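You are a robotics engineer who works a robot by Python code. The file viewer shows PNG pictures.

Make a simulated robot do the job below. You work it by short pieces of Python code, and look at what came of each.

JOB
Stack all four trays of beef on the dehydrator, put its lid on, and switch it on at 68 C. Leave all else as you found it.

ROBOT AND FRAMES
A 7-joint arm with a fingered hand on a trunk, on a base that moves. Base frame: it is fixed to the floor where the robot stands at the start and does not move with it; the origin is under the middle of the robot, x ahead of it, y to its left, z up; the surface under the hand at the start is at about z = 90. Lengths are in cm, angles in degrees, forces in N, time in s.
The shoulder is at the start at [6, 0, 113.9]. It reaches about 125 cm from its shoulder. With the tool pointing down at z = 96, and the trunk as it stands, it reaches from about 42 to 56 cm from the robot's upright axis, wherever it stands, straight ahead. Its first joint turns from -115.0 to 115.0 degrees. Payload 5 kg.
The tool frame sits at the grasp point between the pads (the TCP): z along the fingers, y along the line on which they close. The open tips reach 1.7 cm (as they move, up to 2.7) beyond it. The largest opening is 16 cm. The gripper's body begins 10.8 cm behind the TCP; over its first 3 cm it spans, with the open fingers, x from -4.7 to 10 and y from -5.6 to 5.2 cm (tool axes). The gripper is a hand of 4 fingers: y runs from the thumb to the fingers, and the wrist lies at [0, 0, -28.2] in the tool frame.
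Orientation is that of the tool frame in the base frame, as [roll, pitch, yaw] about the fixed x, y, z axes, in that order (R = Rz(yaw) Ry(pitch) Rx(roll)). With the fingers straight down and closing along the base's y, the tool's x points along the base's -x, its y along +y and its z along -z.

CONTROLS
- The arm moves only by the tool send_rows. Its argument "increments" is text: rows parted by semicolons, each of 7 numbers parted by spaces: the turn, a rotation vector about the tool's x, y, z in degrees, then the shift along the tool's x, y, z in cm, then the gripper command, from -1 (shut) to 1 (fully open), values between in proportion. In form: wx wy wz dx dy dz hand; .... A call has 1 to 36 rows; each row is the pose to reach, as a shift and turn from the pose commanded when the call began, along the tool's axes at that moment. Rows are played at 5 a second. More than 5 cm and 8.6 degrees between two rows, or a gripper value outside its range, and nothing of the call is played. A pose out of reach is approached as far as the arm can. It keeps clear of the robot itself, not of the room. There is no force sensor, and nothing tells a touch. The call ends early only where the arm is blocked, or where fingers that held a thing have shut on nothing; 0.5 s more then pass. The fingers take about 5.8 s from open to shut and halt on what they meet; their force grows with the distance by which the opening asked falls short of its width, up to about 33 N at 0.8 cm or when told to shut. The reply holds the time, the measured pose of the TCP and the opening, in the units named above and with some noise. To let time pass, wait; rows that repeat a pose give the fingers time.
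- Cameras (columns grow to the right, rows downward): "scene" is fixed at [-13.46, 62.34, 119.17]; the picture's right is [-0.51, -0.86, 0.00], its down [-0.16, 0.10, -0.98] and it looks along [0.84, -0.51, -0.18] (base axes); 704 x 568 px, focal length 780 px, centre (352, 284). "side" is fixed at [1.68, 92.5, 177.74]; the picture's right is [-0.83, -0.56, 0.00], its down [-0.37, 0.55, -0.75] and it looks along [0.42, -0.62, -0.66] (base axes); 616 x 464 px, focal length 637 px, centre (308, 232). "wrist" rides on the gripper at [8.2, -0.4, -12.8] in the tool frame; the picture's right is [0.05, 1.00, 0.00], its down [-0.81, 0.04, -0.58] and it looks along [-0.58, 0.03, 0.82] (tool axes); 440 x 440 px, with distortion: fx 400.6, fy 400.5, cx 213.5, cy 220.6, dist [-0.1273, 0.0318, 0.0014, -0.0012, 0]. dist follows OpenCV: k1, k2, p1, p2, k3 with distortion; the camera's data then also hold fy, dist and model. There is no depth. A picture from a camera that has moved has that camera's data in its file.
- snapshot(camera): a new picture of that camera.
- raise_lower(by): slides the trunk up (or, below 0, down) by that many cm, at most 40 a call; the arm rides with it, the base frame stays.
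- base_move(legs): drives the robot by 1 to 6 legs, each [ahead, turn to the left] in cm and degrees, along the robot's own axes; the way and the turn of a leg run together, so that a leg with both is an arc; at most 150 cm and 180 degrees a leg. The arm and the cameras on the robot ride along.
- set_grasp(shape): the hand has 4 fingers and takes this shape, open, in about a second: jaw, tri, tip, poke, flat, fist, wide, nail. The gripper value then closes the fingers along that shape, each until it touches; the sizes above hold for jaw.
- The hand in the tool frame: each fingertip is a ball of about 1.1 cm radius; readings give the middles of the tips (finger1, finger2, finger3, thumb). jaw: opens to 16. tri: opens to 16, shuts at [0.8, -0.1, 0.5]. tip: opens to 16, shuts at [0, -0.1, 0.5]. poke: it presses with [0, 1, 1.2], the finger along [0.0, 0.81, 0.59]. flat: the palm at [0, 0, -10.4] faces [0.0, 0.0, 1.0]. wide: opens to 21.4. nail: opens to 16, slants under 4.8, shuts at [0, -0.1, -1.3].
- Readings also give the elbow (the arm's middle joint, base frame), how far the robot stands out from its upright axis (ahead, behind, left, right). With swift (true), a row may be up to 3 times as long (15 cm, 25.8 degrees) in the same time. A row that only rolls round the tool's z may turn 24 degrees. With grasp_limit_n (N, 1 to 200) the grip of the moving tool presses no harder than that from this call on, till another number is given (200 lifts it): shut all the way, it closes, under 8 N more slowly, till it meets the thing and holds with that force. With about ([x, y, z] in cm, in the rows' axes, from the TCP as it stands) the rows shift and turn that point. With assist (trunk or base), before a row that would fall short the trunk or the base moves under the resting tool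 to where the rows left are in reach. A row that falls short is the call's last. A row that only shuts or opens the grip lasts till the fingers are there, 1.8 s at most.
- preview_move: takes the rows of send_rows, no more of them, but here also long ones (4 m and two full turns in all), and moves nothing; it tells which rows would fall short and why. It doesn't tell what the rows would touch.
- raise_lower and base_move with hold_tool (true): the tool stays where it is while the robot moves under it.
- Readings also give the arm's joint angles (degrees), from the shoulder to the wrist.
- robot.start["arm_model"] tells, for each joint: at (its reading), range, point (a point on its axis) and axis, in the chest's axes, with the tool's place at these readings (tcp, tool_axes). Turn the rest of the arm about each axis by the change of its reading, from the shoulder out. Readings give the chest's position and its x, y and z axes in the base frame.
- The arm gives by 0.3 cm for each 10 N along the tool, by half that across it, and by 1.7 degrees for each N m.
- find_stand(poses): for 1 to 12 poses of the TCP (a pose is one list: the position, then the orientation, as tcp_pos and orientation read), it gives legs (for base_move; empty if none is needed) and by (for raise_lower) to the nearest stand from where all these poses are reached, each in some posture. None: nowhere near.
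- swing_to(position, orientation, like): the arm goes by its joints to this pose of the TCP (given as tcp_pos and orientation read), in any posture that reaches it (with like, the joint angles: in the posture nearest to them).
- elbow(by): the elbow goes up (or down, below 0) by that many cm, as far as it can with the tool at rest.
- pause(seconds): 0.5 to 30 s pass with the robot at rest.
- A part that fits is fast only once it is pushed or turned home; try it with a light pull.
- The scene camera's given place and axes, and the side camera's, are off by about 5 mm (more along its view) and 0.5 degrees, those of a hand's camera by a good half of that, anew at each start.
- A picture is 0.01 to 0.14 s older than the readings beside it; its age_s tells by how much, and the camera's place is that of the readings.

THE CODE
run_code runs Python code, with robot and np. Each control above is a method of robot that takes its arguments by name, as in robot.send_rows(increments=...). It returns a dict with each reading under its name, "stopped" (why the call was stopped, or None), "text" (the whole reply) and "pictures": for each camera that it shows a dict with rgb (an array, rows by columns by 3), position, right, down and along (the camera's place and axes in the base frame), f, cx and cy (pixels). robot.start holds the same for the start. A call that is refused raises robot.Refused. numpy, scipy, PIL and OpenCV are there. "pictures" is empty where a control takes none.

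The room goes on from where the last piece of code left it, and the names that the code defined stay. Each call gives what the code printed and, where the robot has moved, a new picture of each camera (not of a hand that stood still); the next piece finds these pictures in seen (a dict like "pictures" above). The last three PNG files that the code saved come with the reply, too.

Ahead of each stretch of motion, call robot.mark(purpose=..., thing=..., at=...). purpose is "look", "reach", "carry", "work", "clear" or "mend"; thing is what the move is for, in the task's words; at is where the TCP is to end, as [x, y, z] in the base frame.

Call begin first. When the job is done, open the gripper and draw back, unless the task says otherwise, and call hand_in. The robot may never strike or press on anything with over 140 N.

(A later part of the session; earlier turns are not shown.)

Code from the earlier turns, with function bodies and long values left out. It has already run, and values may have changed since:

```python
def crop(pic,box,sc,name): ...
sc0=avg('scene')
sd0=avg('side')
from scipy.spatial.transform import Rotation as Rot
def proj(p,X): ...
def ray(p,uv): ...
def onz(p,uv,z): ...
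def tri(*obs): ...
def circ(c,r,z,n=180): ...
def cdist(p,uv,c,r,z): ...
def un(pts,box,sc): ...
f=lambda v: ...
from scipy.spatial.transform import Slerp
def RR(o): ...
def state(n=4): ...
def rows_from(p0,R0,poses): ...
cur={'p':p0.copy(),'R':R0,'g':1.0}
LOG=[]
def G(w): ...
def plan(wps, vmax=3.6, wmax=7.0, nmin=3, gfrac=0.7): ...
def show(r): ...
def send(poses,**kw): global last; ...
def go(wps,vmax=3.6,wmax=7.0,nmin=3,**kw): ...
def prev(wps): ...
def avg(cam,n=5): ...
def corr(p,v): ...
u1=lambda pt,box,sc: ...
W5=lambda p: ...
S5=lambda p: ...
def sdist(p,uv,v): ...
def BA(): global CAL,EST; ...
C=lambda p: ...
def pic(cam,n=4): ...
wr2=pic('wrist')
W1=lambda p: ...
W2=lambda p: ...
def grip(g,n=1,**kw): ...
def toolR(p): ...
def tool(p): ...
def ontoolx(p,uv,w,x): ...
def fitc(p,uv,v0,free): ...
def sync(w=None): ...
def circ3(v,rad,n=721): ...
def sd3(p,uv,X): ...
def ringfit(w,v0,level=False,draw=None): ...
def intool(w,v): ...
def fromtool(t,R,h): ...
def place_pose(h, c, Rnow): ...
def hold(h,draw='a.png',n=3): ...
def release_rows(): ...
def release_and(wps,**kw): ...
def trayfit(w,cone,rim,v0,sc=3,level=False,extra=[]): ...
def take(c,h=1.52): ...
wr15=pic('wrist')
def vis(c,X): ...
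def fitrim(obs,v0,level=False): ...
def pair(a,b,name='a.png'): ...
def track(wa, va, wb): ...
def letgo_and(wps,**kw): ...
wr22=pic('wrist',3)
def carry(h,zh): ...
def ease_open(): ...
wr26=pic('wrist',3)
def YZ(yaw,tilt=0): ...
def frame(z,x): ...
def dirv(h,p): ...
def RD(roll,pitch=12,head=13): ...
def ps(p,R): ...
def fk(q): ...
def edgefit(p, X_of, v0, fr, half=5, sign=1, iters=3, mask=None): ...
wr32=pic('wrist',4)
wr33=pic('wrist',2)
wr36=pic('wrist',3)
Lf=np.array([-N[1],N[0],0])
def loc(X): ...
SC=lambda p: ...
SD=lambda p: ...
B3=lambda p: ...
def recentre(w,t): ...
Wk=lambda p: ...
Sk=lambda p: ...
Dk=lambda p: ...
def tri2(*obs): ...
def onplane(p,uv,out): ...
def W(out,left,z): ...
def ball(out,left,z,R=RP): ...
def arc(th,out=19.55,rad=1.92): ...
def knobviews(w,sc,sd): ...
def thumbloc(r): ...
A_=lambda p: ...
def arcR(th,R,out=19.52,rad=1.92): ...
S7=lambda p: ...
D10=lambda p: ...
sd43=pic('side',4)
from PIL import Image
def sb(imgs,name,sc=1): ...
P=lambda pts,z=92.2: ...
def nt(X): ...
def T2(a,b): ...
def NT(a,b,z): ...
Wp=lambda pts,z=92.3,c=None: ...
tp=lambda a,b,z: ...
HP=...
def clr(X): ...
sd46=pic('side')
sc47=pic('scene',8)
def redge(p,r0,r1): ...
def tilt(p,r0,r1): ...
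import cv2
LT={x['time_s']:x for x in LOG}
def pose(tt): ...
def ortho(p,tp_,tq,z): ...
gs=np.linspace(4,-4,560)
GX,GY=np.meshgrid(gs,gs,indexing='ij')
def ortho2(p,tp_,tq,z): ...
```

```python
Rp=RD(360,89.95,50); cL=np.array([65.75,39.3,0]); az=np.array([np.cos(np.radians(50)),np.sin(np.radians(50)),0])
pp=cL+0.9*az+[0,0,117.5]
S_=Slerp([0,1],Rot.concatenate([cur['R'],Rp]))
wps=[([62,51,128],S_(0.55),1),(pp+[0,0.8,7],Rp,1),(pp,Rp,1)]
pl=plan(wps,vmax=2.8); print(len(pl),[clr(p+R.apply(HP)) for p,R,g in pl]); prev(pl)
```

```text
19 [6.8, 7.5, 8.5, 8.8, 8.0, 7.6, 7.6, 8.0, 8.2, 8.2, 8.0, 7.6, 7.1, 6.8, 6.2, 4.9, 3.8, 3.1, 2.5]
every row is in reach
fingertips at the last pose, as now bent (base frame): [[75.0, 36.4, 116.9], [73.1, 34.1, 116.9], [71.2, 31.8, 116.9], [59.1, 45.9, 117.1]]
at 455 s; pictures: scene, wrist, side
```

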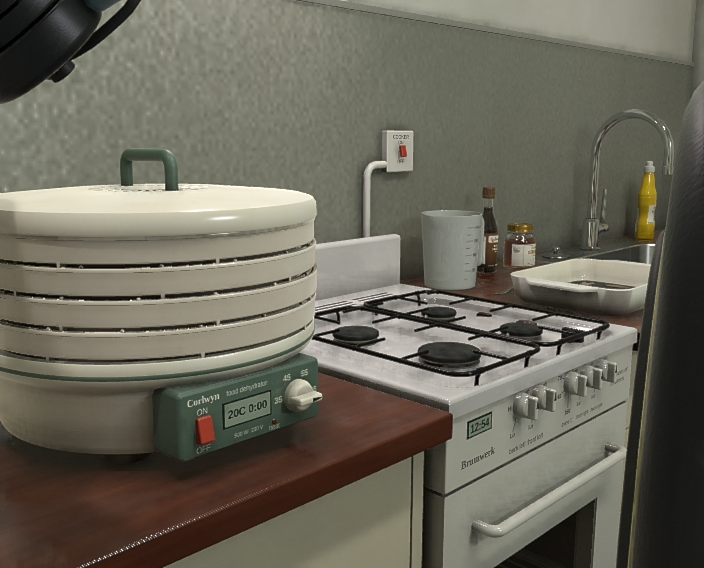

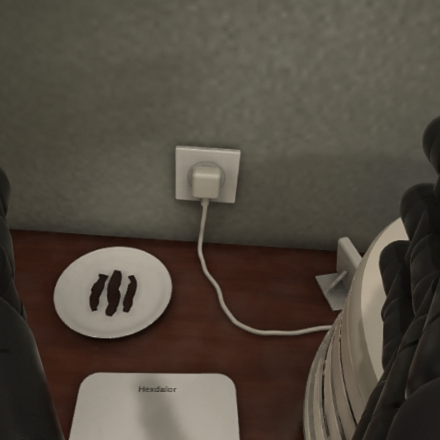

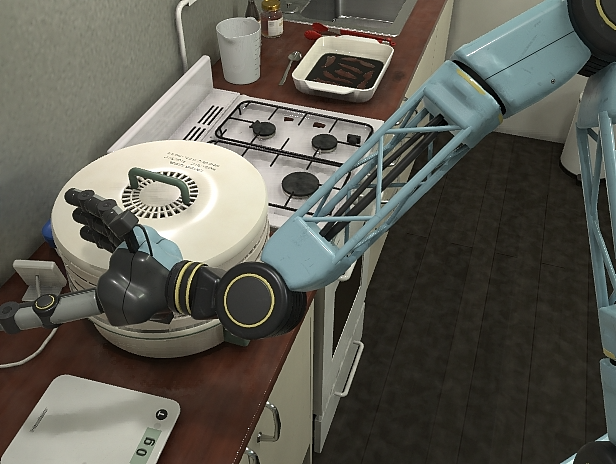

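```python
robot.mark(purpose='reach',thing="dehydrator's lid",at=pp.round(1).tolist())
r=send(pl)
a=[]
for k in range(12):
    rr=robot.snapshot(camera='wrist'); a.append(rr['pictures']['wrist']['rgb'].astype(float))
A=np.array(a); wr48=dict(rr['pictures']['wrist']); wr48['rgb']=A.mean(0).astype(np.uint8); wr48['name']='wrist'
sc48=pic('scene')
g=A[2:].mean(3); g=g/g.mean((1,2),keepdims=True)*g.mean(); s=g.std(0)
sb([wr48['rgb'],np.repeat(np.clip(s*30,0,255)[:,:,None],3,2)],'a.png',2)
crop(sc48,(0,80,340,300),4,'b.png')
```

```text
t 460.0 pos [66.09, 39.87, 117.62] ori [179.9, 0.1, 49.9] w 15.96 stopped None
 tips [[2.95, 9.07, 0.61], [-0.04, 9.01, 0.54], [-3.01, 9.15, 0.54], [-0.04, -9.31, 0.37]] 
 q [0.9, 40.5, 38.5, 66.9, -24.3, 80.2, 48.6] elbow [20.47, 35.16, 149.74] chest [-17.39, 51.16, 113.93]
 err [-0.24 -0.12  0.12] [-0.18  0.02 -0.1 ]
at 466 s; pictures: scene, wrist, side, a.png, b.png
```

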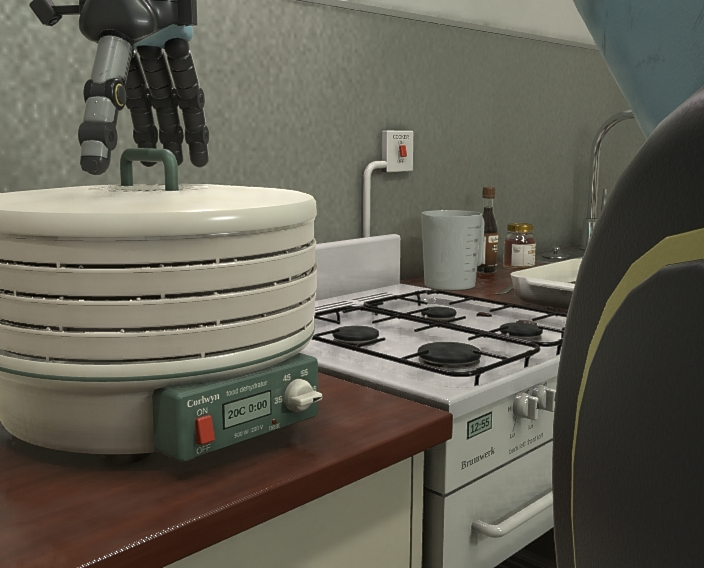

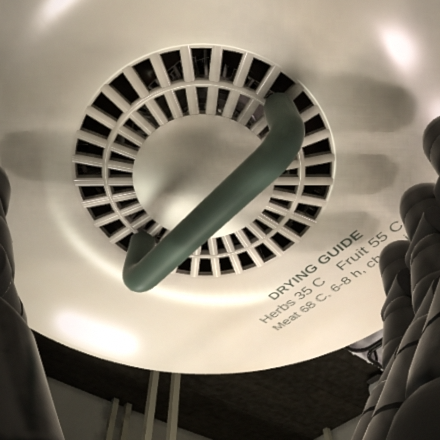

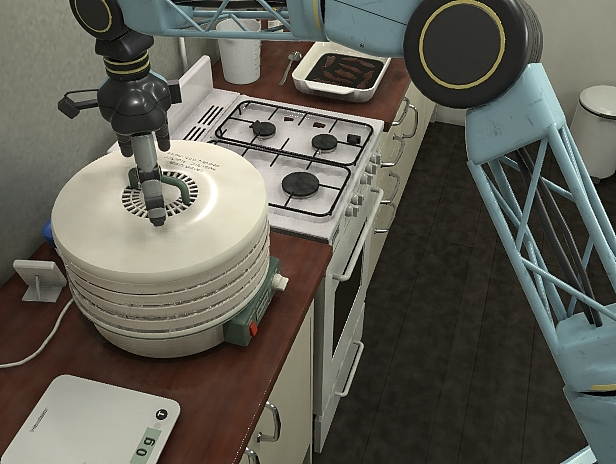

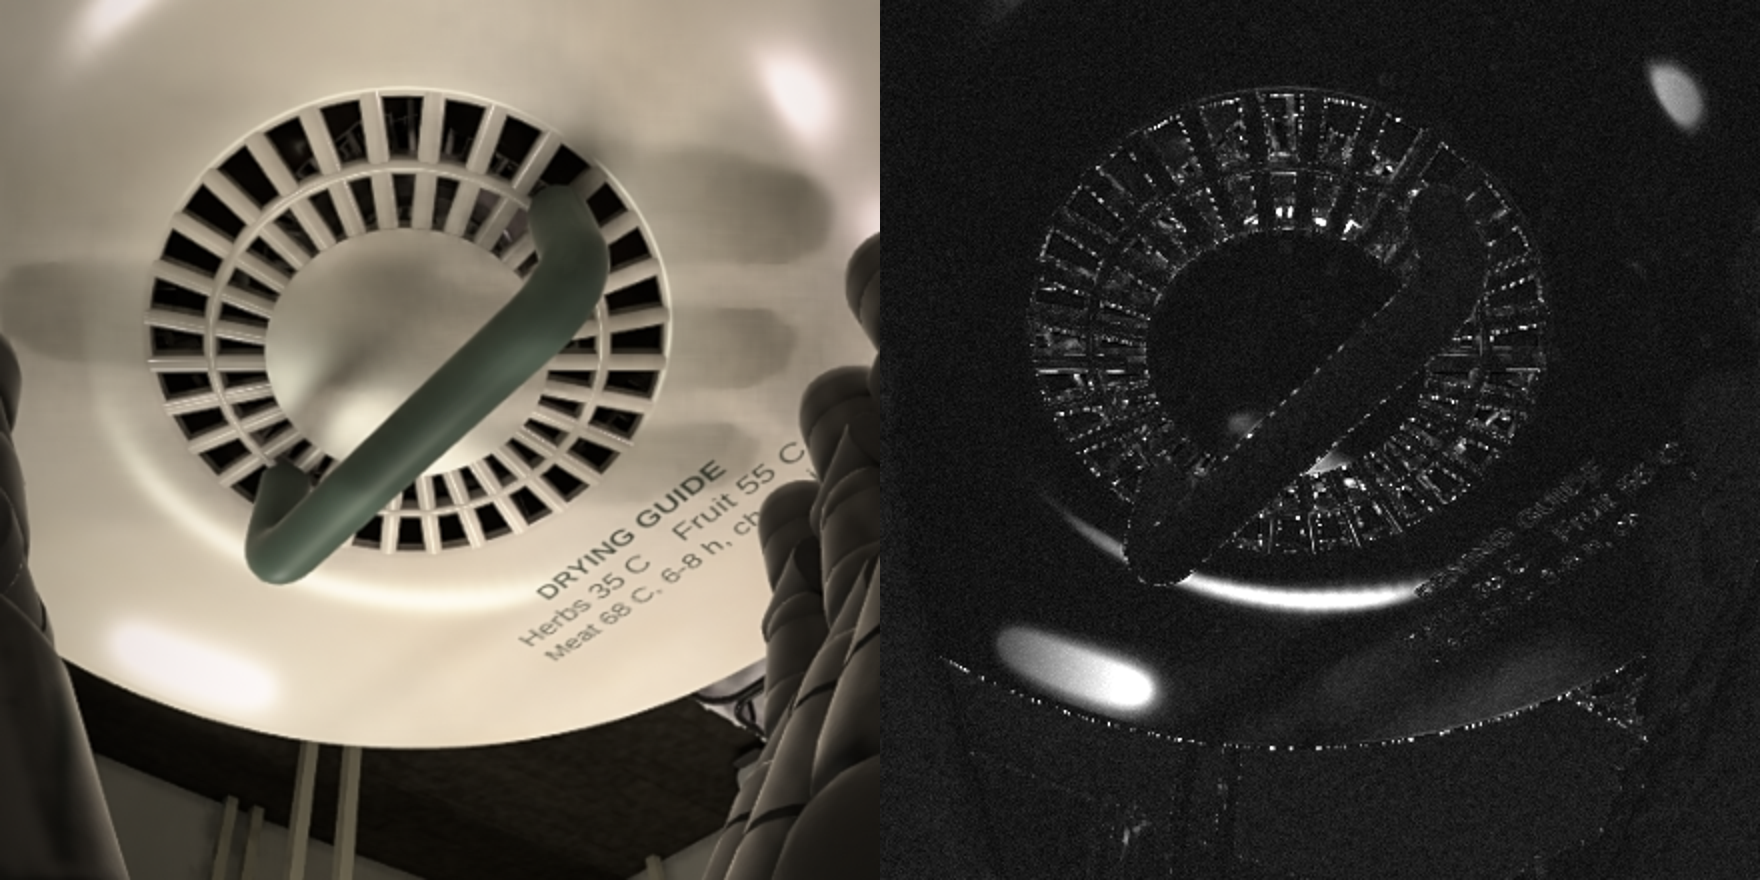

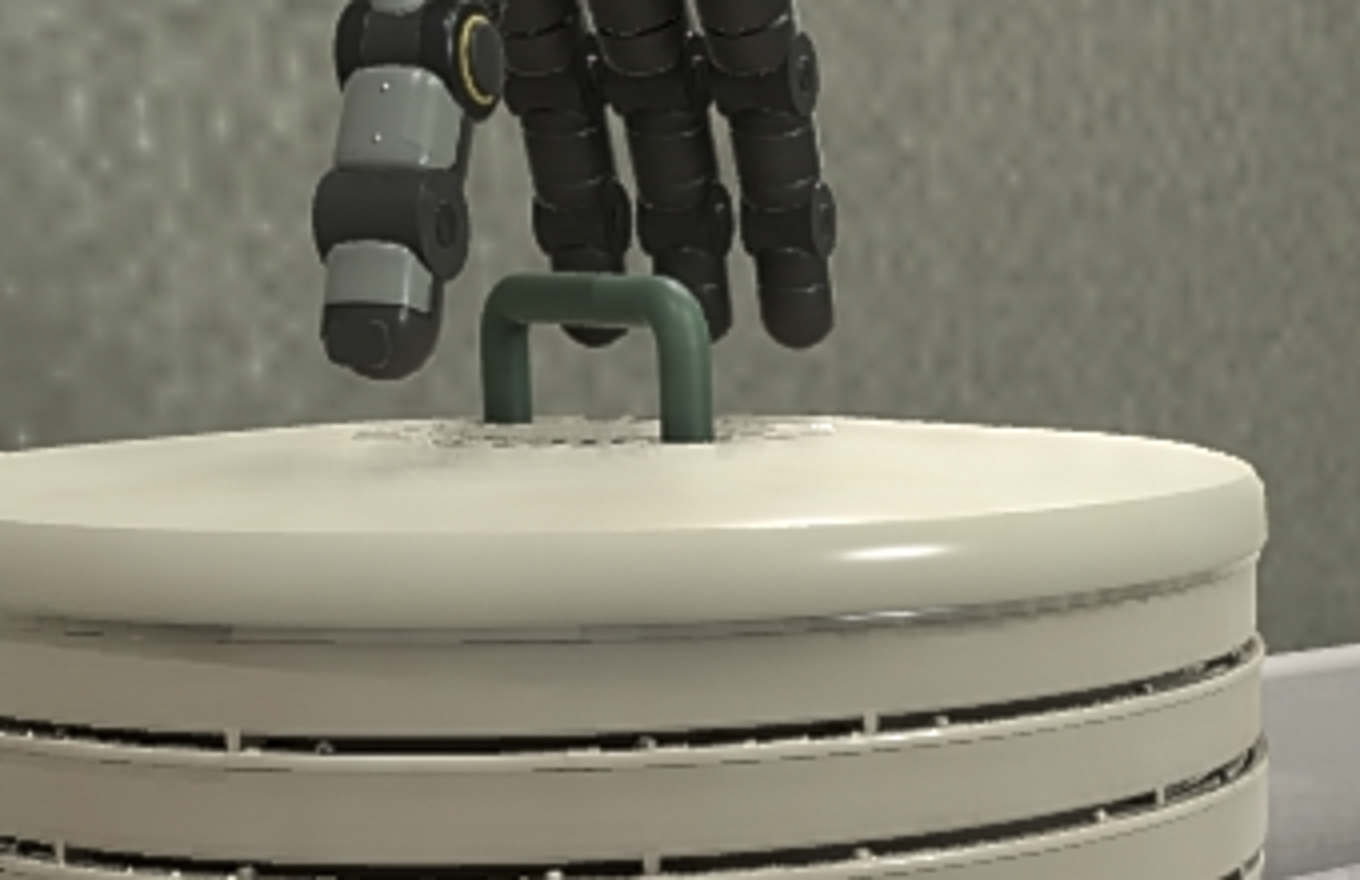

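```python
o=Image.new('RGB',(60*9*3,36*9*4))
for i in range(12):
    im=np.clip(A[i][84:120,172:232]/A[i][130:160,150:200].mean()*A[:,130:160,150:200].mean()*3,0,255).astype(np.uint8)
    o.paste(Image.fromarray(im).resize((540,324),Image.BICUBIC),(540*(i%3),324*(i//3)))
o.save('a.png')
gg=A.mean(3); gg=gg/gg[:,130:160,150:200].mean((1,2),keepdims=True)*gg[:,130:160,150:200].mean()
sub=gg.std(0)[95:116,175:230]; idx=np.dstack(np.unravel_index(np.argsort(-sub.ravel())[:12],sub.shape))[0]+[95,175]
cw=C(wr48)
for v,u in idx:
    X=onz(cw,np.array([[u,v]],float),96.3)[0]; print((u,v),'r at fan',round(np.linalg.norm(X[:2]-cL[:2]),1),gg[:,v,u].round().astype(int).tolist())
```

```text
(np.int64(220), np.int64(111)) r at fan 3.3 [66, 14, 19, 64, 67, 20, 77, 65, 16, 18, 23, 62]
(np.int64(219), np.int64(110)) r at fan 3.2 [67, 14, 19, 66, 68, 22, 79, 65, 17, 19, 58, 64]
(np.int64(221), np.int64(111)) r at fan 3.3 [64, 15, 21, 62, 66, 20, 76, 63, 16, 18, 16, 62]
(np.int64(220), np.int64(110)) r at fan 3.2 [66, 18, 19, 64, 65, 24, 74, 64, 20, 21, 24, 62]
(np.int64(199), np.int64(105)) r at fan 2.9 [15, 37, 75, 16, 58, 75, 17, 58, 60, 54, 19, 60]
(np.int64(199), np.int64(106)) r at fan 3.0 [18, 20, 74, 19, 58, 75, 18, 59, 59, 53, 20, 61]
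(np.int64(219), np.int64(111)) r at fan 3.3 [62, 17, 24, 65, 65, 21, 76, 63, 20, 21, 56, 62]
(np.int64(218), np.int64(110)) r at fan 3.2 [57, 16, 15, 53, 56, 17, 64, 53, 15, 14, 59, 54]
(np.int64(221), np.int64(110)) r at fan 3.2 [61, 20, 26, 62, 60, 25, 72, 58, 24, 23, 20, 57]
(np.int64(200), np.int64(105)) r at fan 2.9 [11, 50, 63, 12, 49, 59, 12, 50, 50, 42, 17, 49]
(np.int64(200), np.int64(104)) r at fan 2.8 [19, 52, 59, 14, 46, 59, 15, 46, 46, 43, 18, 49]
(np.int64(199), np.int64(107)) r at fan 3.1 [25, 26, 68, 32, 60, 71, 36, 61, 61, 56, 33, 57]
at 466 s; pictures: a.png
```

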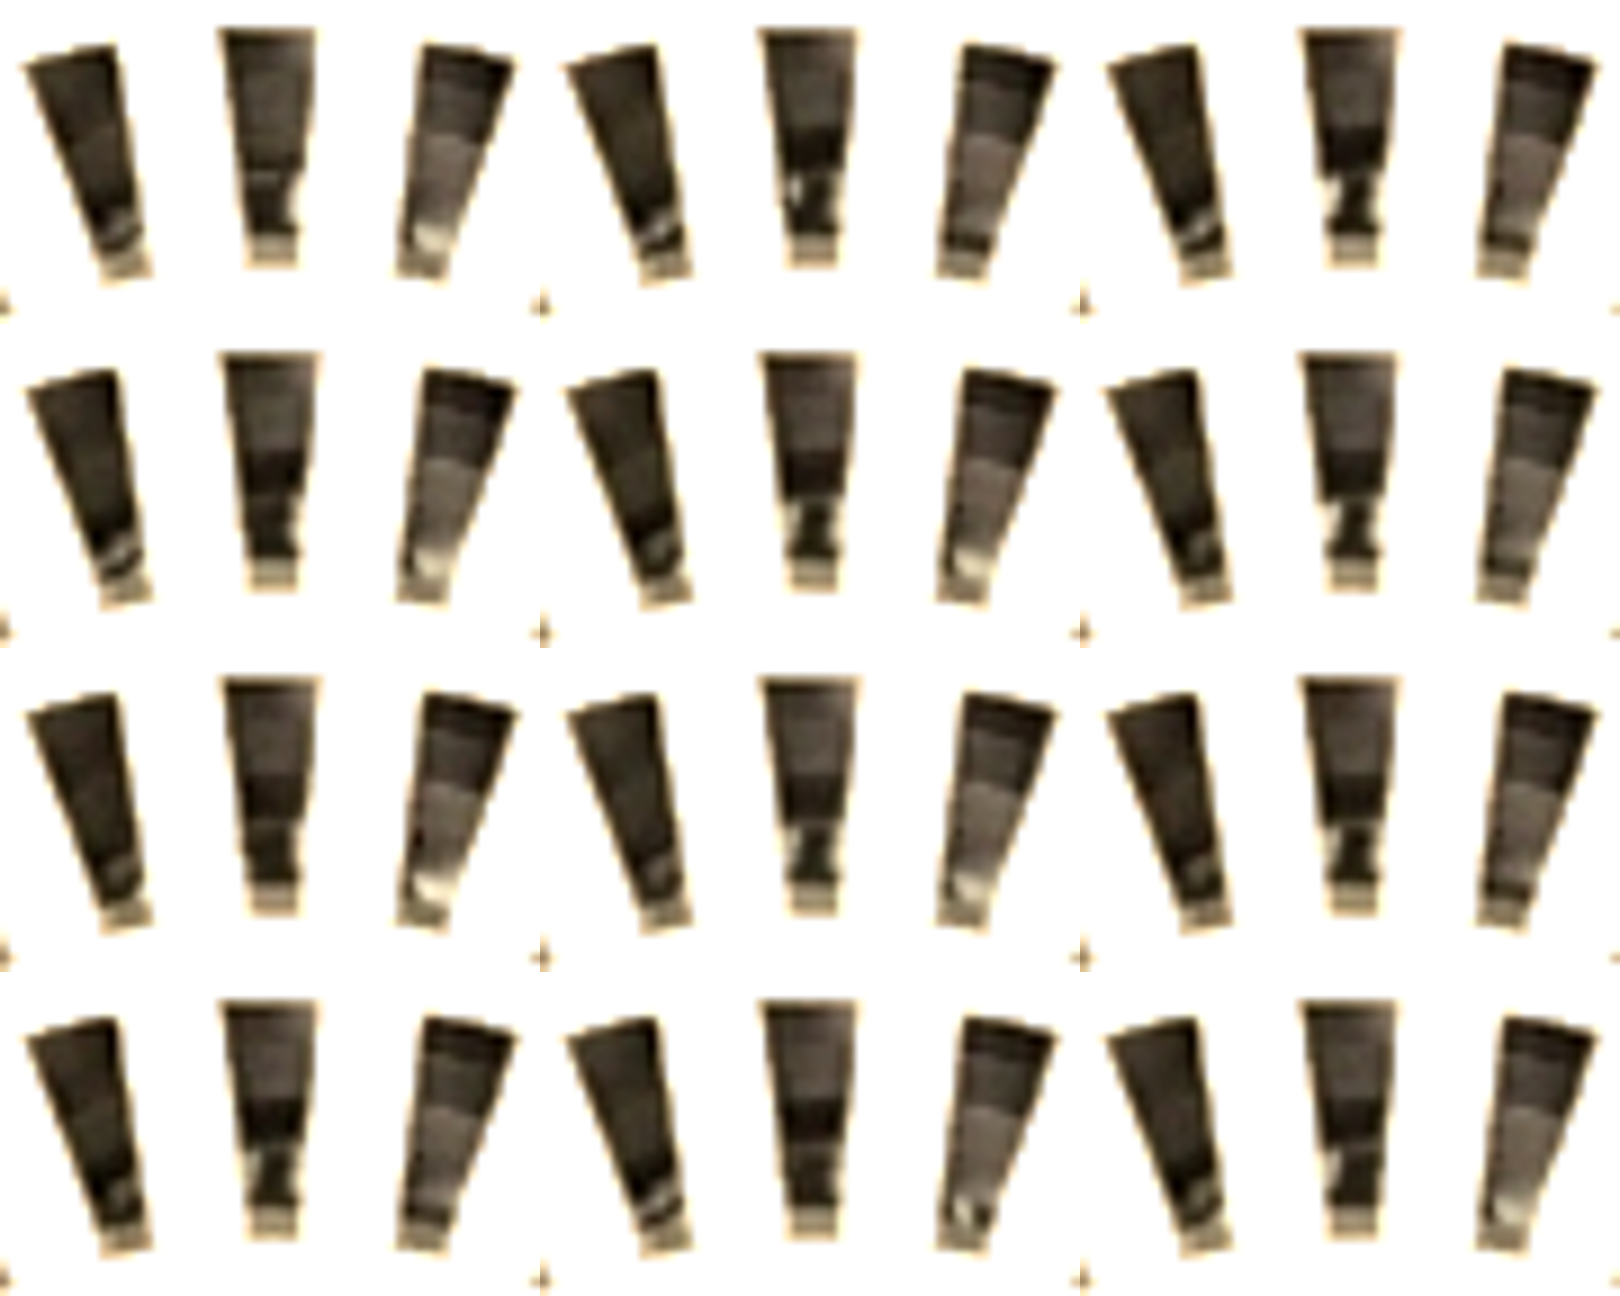

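```python
pq=cL+0.3*az+[0,0,114.9]
robot.mark(purpose='work',thing="dehydrator's lid",at=pq.round(1).tolist())
r=go([(pq,Rp,1)],vmax=0.6)
sc49=pic('scene'); 
sb([sc48['rgb'][130:470,40:340],sc49['rgb'][130:470,40:340]],'a.png',3)
def shift(a,b,box):
    x0,y0,x1,y1=box; f=lambda p:p['rgb'][y0:y1,x0:x1].mean(2).astype(np.float32)
    M=np.eye(2,3,dtype=np.float32); cv2.findTransformECC(f(a),f(b),M,cv2.MOTION_TRANSLATION,(3,100,1e-6),None,1); return M[:,2].round(2)
for nm,b in dict(lid=(270,182,325,228),tray=(200,250,310,300),panel=(180,375,320,450)).items(): print(nm,shift(sc48,sc49,b))
```

```text
t 468.5 pos [65.83, 39.48, 115.4] ori [179.8, 0.0, 49.9] w 15.95 stopped None
 tips [[2.92, 9.1, 0.51], [-0.02, 9.09, 0.56], [-3.01, 9.15, 0.54], [-0.04, -9.31, 0.37]] 
 q [1.5, 40.5, 38.0, 69.7, -24.3, 77.4, 48.8] elbow [20.26, 34.44, 149.76] chest [-17.42, 51.17, 113.94]
 err [-0.11 -0.05  0.5 ] [-0.17 -0.12 -0.1 ]
lid [0.1  0.12]
tray [0.22 0.05]
panel [-0.  0.]
at 470 s; pictures: scene, wrist, side, a.png
```

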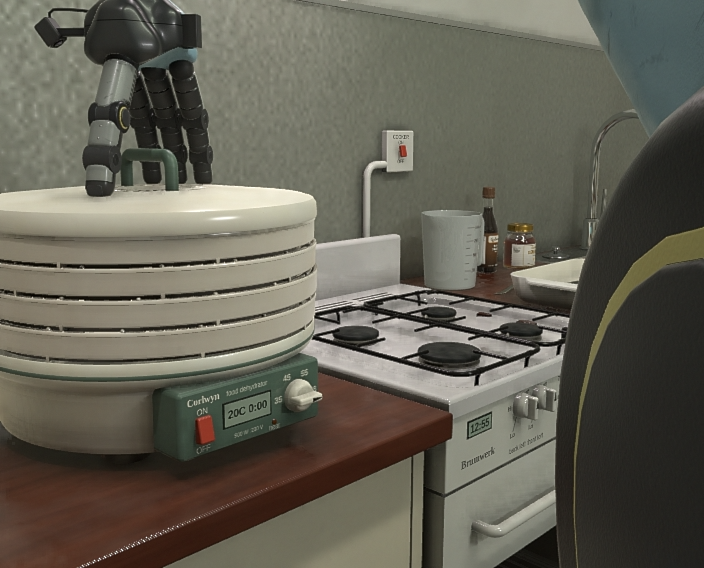

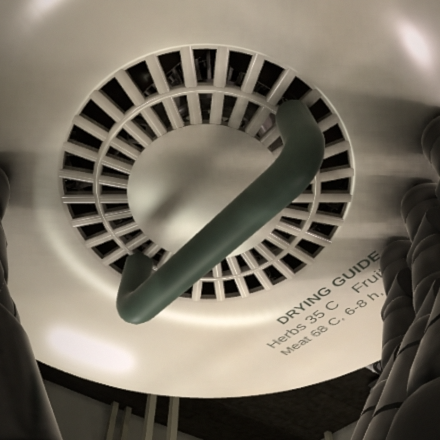

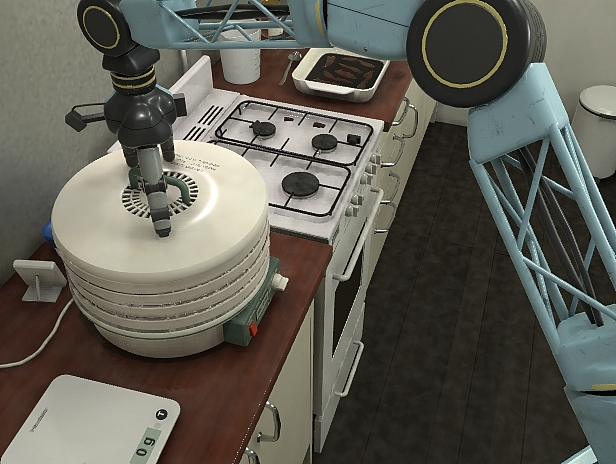

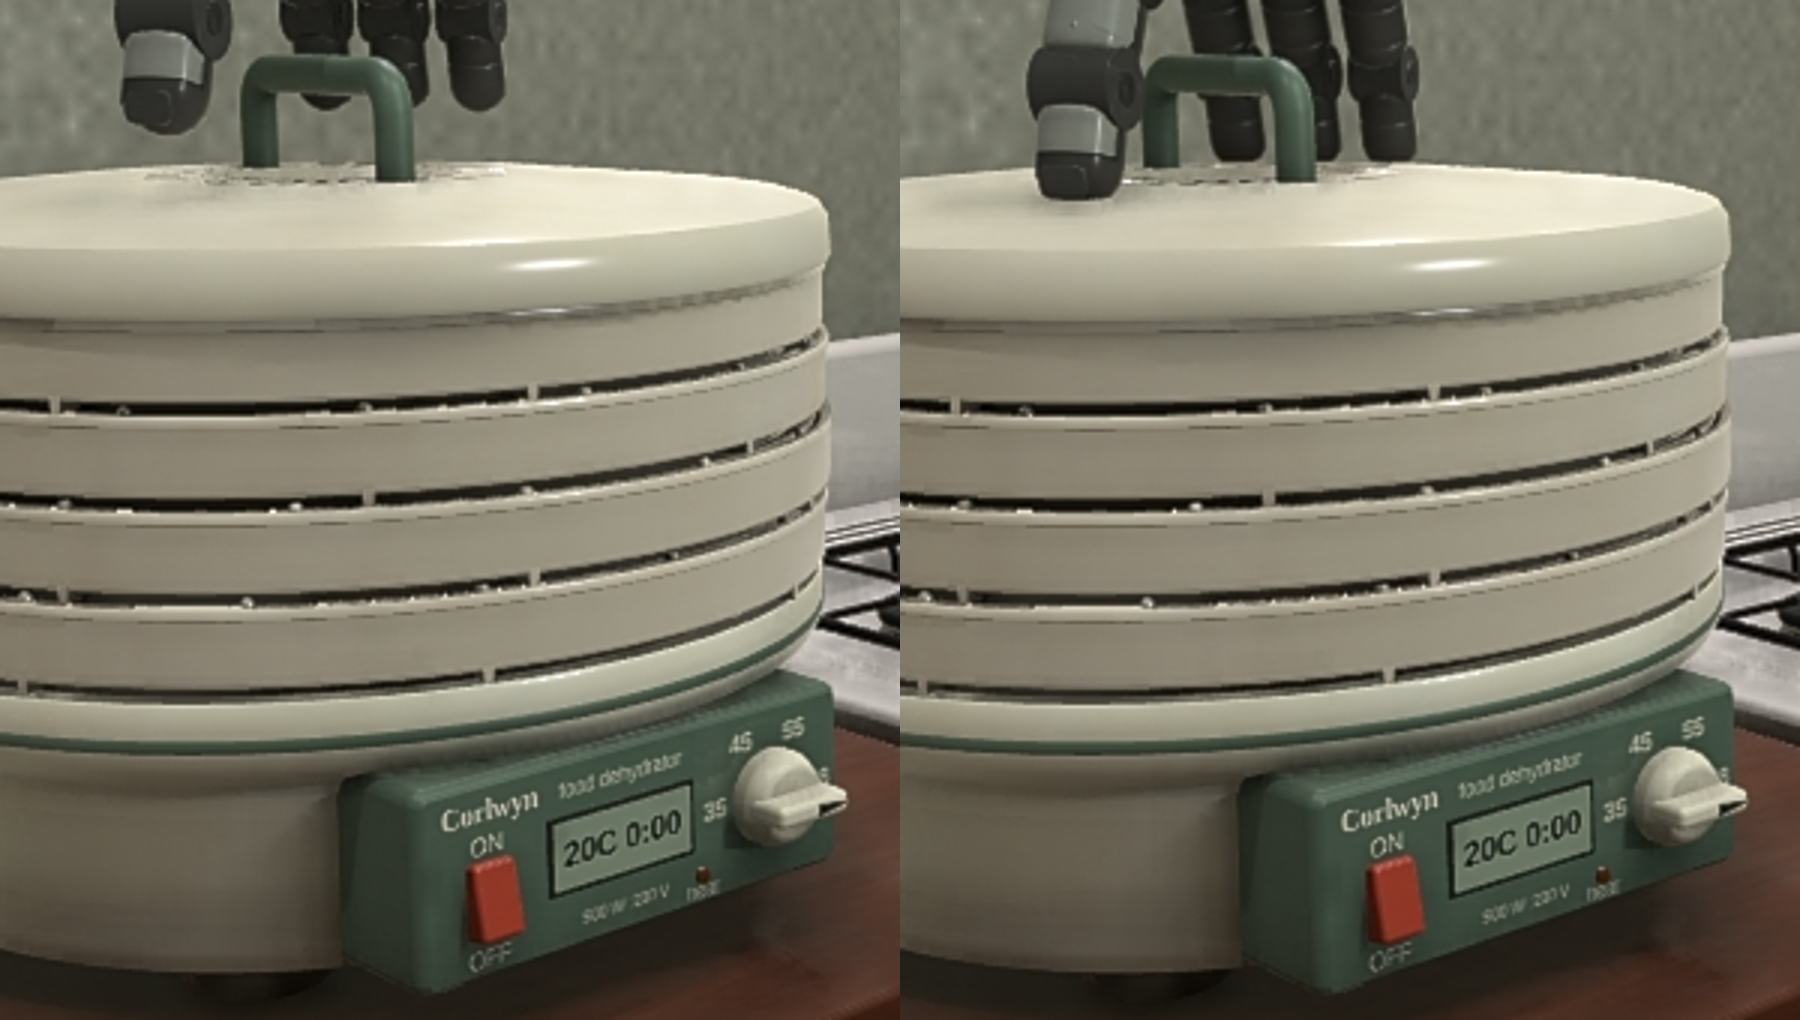

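```python
pe=np.array([36,42,128.]); Re=Rot.from_euler('y',-20,degrees=True)*Rp
robot.mark(purpose='work',thing="dehydrator's lid",at=(pq-[0,0,0.5]).round(1).tolist())
r=send([(pq-[0,0,0.25],Rp,1),(pq-[0,0,0.5],Rp,1)])
sc50=pic('scene',2); print('lid',shift(sc48,sc50,(270,182,325,228)))
robot.mark(purpose='clear',thing='dehydrator',at=pe.tolist())
pl=plan([(pq+[0,0,4],Rp,1),(pq+[-3,0.3,10],Rp,1),(pe,Re,1)],vmax=3.2); print([clr(p+R.apply(HP)) for p,R,g in pl])
r=send(pl)
sc51=pic('scene'); sd51=pic('side')
sb([sc50['rgb'][130:470,40:340],sc51['rgb'][130:470,40:340]],'a.png',3)
print('lid',shift(sc48,sc51,(270,182,325,228)))
```

```text
t 472.0 pos [65.81, 39.47, 115.38] ori [179.7, -0.2, 49.9] w 16.01 stopped None
 tips [[2.99, 9.0, 0.68], [-0.02, 9.09, 0.56], [-2.95, 9.06, 0.68], [-0.04, -9.31, 0.37]] 
 q [1.5, 40.5, 37.9, 69.8, -24.2, 77.2, 48.8] elbow [20.26, 34.44, 149.76] chest [-17.48, 51.11, 113.91]
 err [-0.13 -0.06  0.98] [-0.08 -0.33 -0.1 ]
lid [0.16 0.15]
[0.0, 1.4, 3.6, 4.6, 5.8, 6.5, 7.4, 8.2, 9.1, 9.8, 10.7, 12.4, 14.6, 15.5, 16.3, 16.5]
t 478.1 pos [35.89, 41.97, 128.03] ori [164.3, -12.7, 51.8] w 15.97 stopped None
 tips [[3.02, 9.12, 0.73], [0.01, 9.0, 0.56], [-3.05, 9.05, 0.61], [-0.04, -9.31, 0.37]] 
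 q [-7.5, -12.6, 7.6, 119.3, 6.6, 53.6, 26.2] elbow [-17.99, 50.91, 163.72] chest [-17.44, 50.99, 113.97]
 err [-0.11 -0.03  0.03] [-0.11 -0.06  0.02]
lid [ 0.18 -0.02]
at 481 s; pictures: scene, wrist, side, a.png
```

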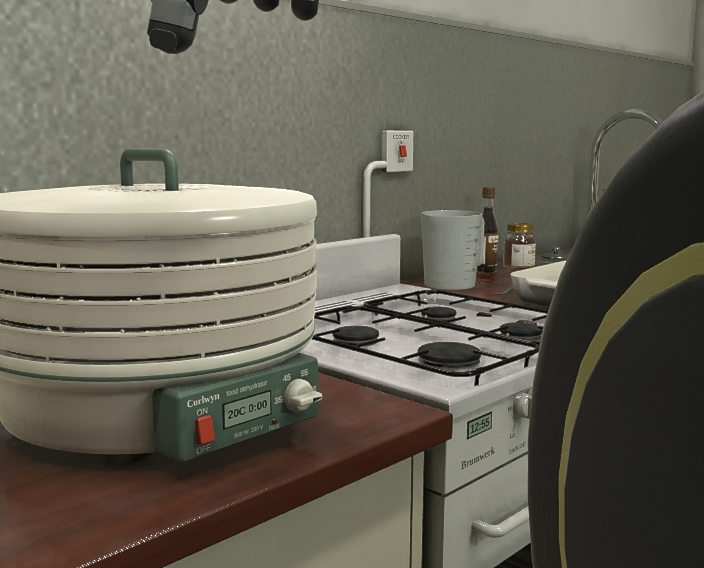

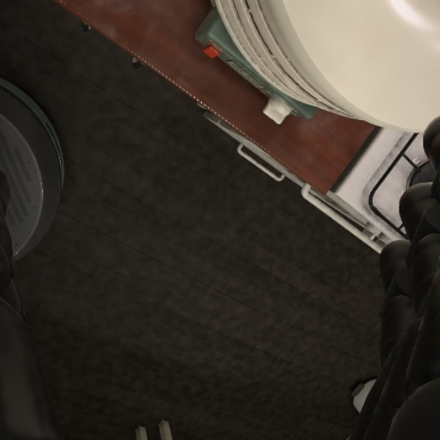

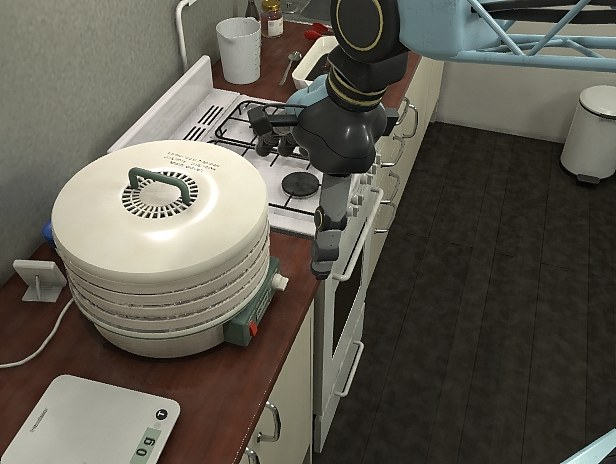

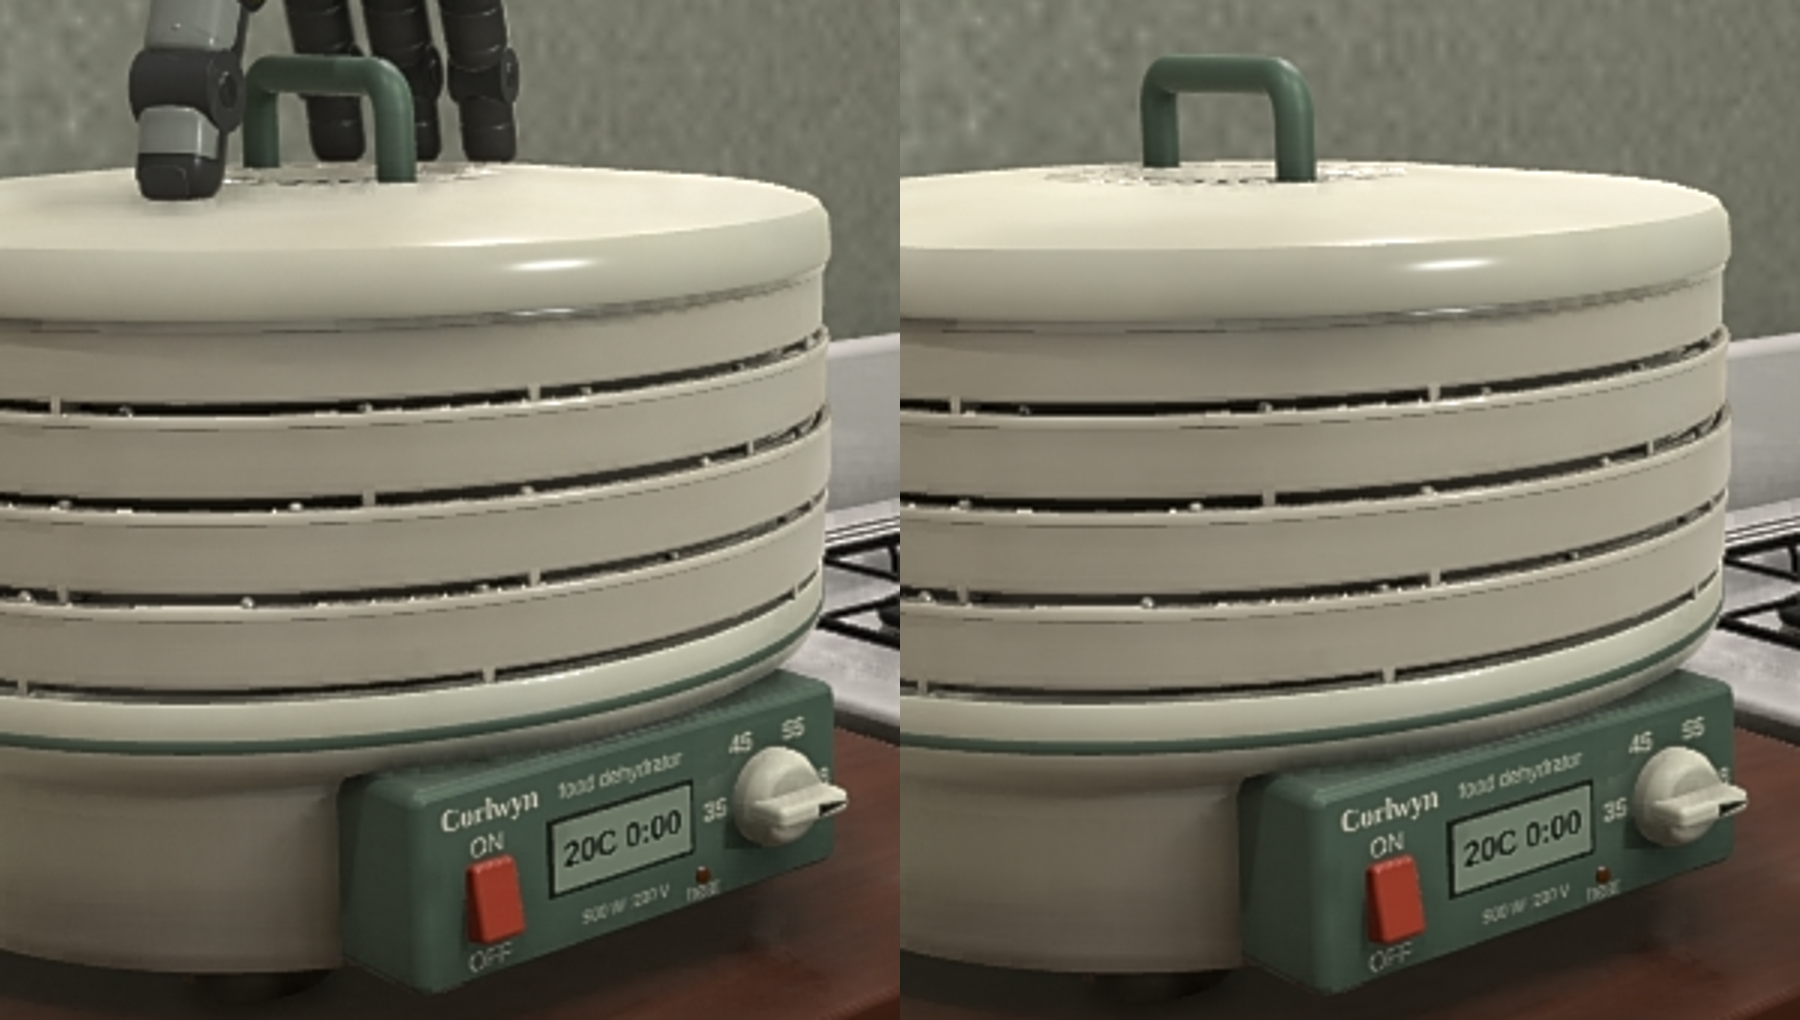

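```python
for k in range(2): r=robot.pause(seconds=30)
sc52=pic('scene'); sd52=pic('side'); wr52=pic('wrist')
sb([sc0['rgb'],sc47['rgb']],'a.png',1)
sb([sd0['rgb'],sd46['rgb'],sd52['rgb']],'b.png',1)
sb([sc52['rgb'][350:470,150:330],wr52['rgb'][10:130,180:330]],'c.png',5)
print(r['time_s'],r['grip_width'],r['tcp_pos'])
```

```text
543.6 15.97 [35.91, 41.97, 128.02]
at 549 s; pictures: scene, wrist, side, a.png, b.png, c.png
```

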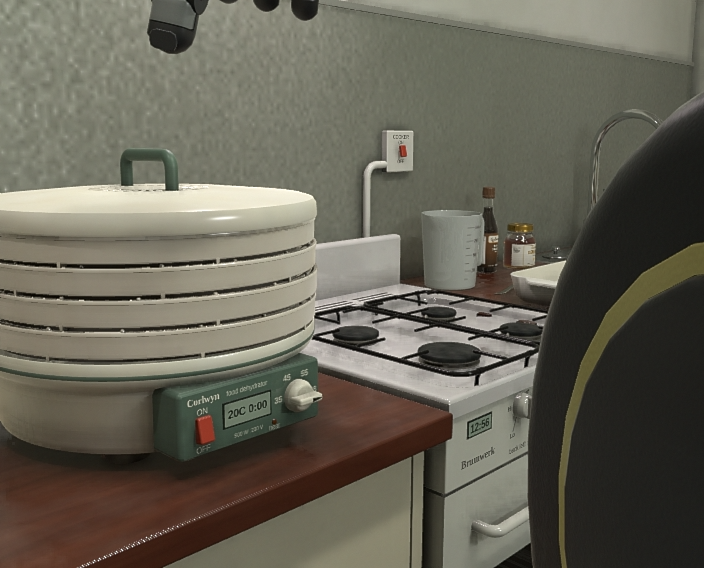

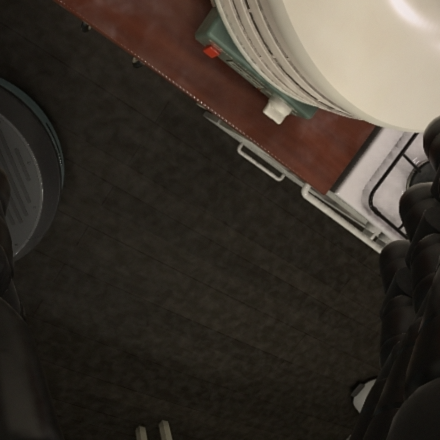

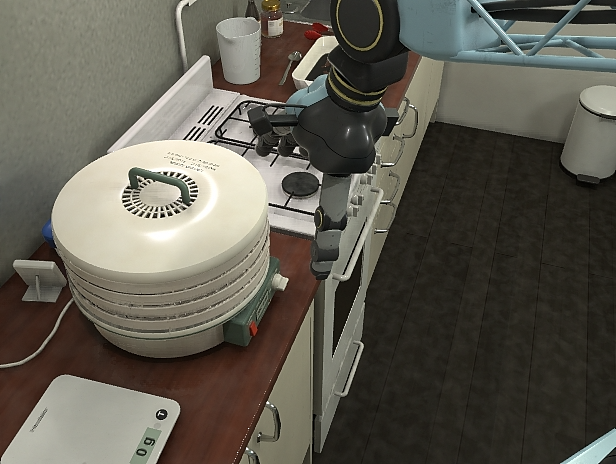

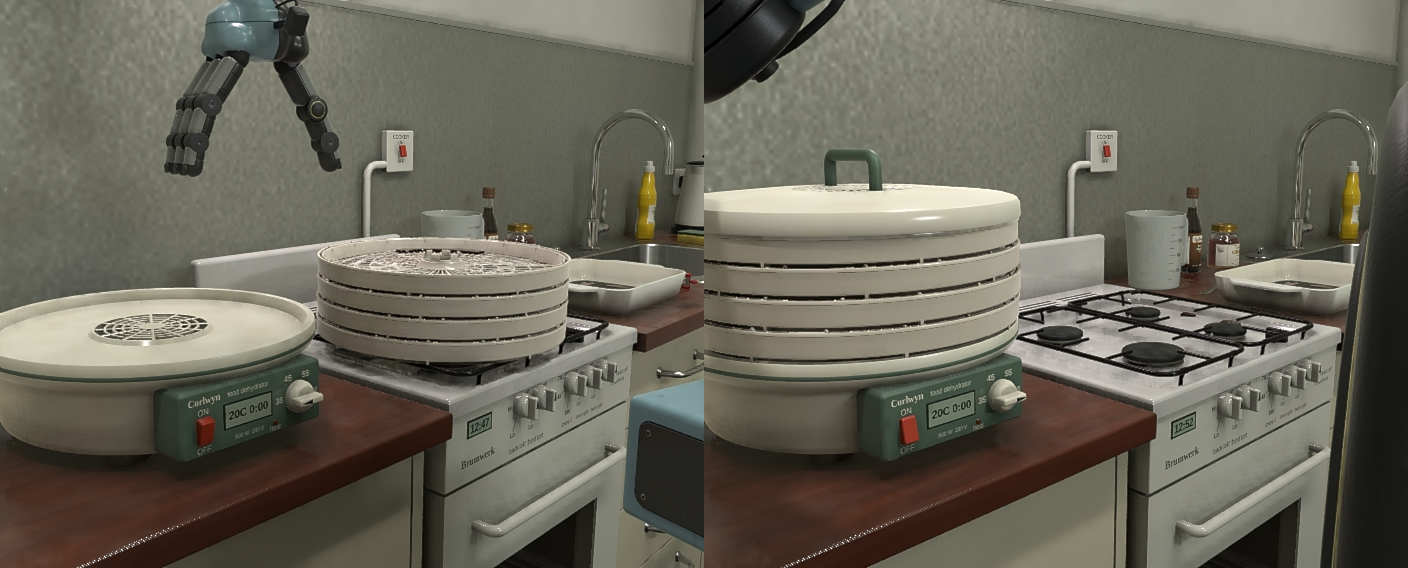

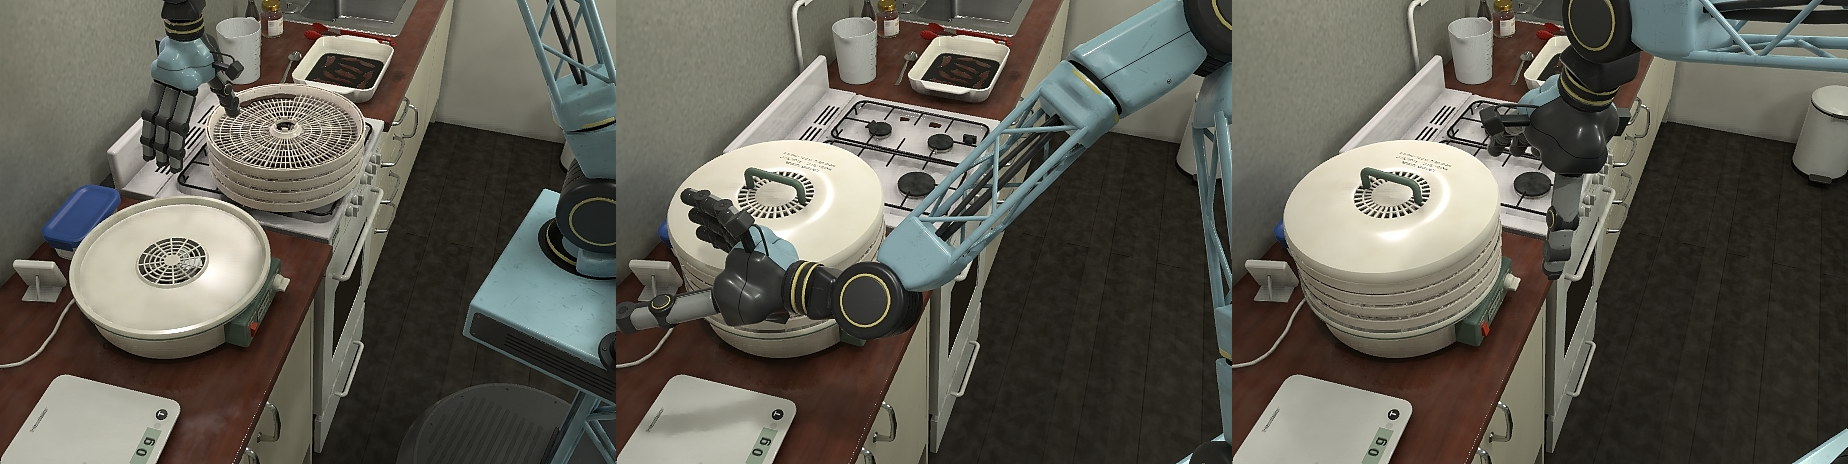

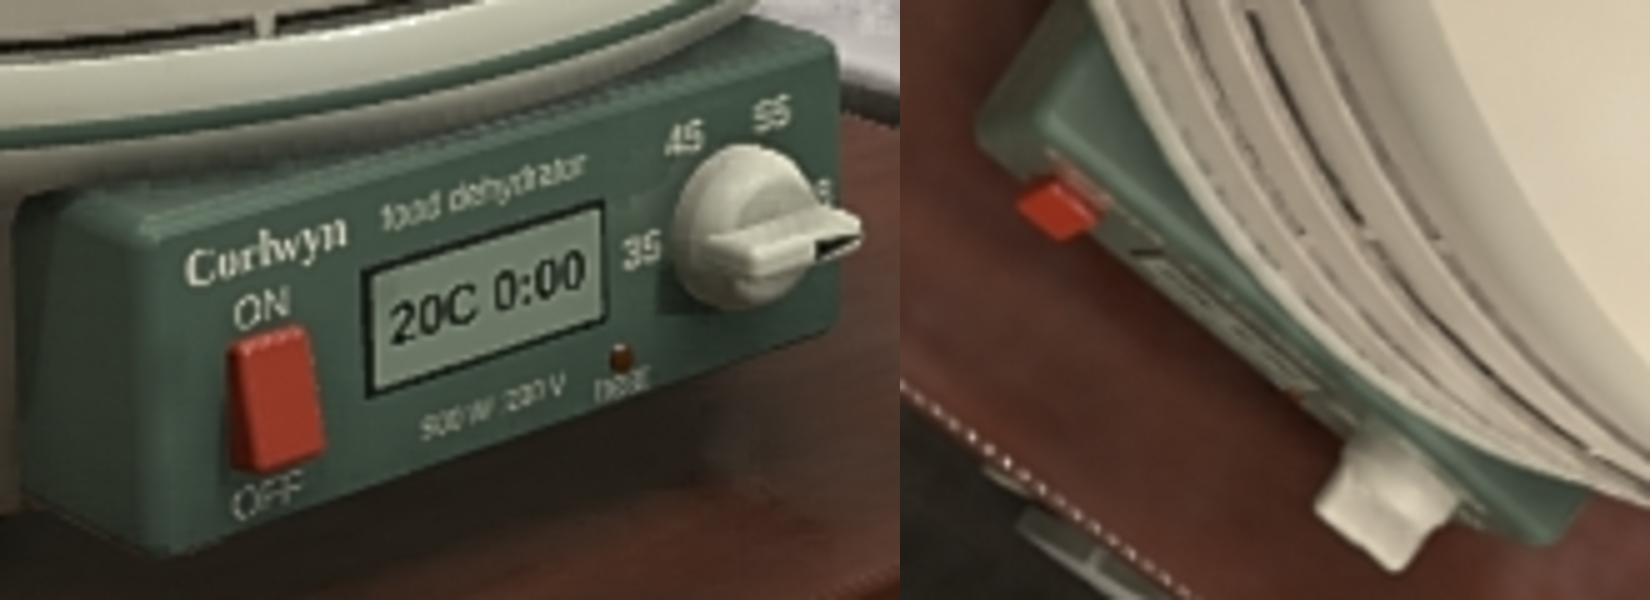

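Request:
hand_in()

```text
Handed in.
```

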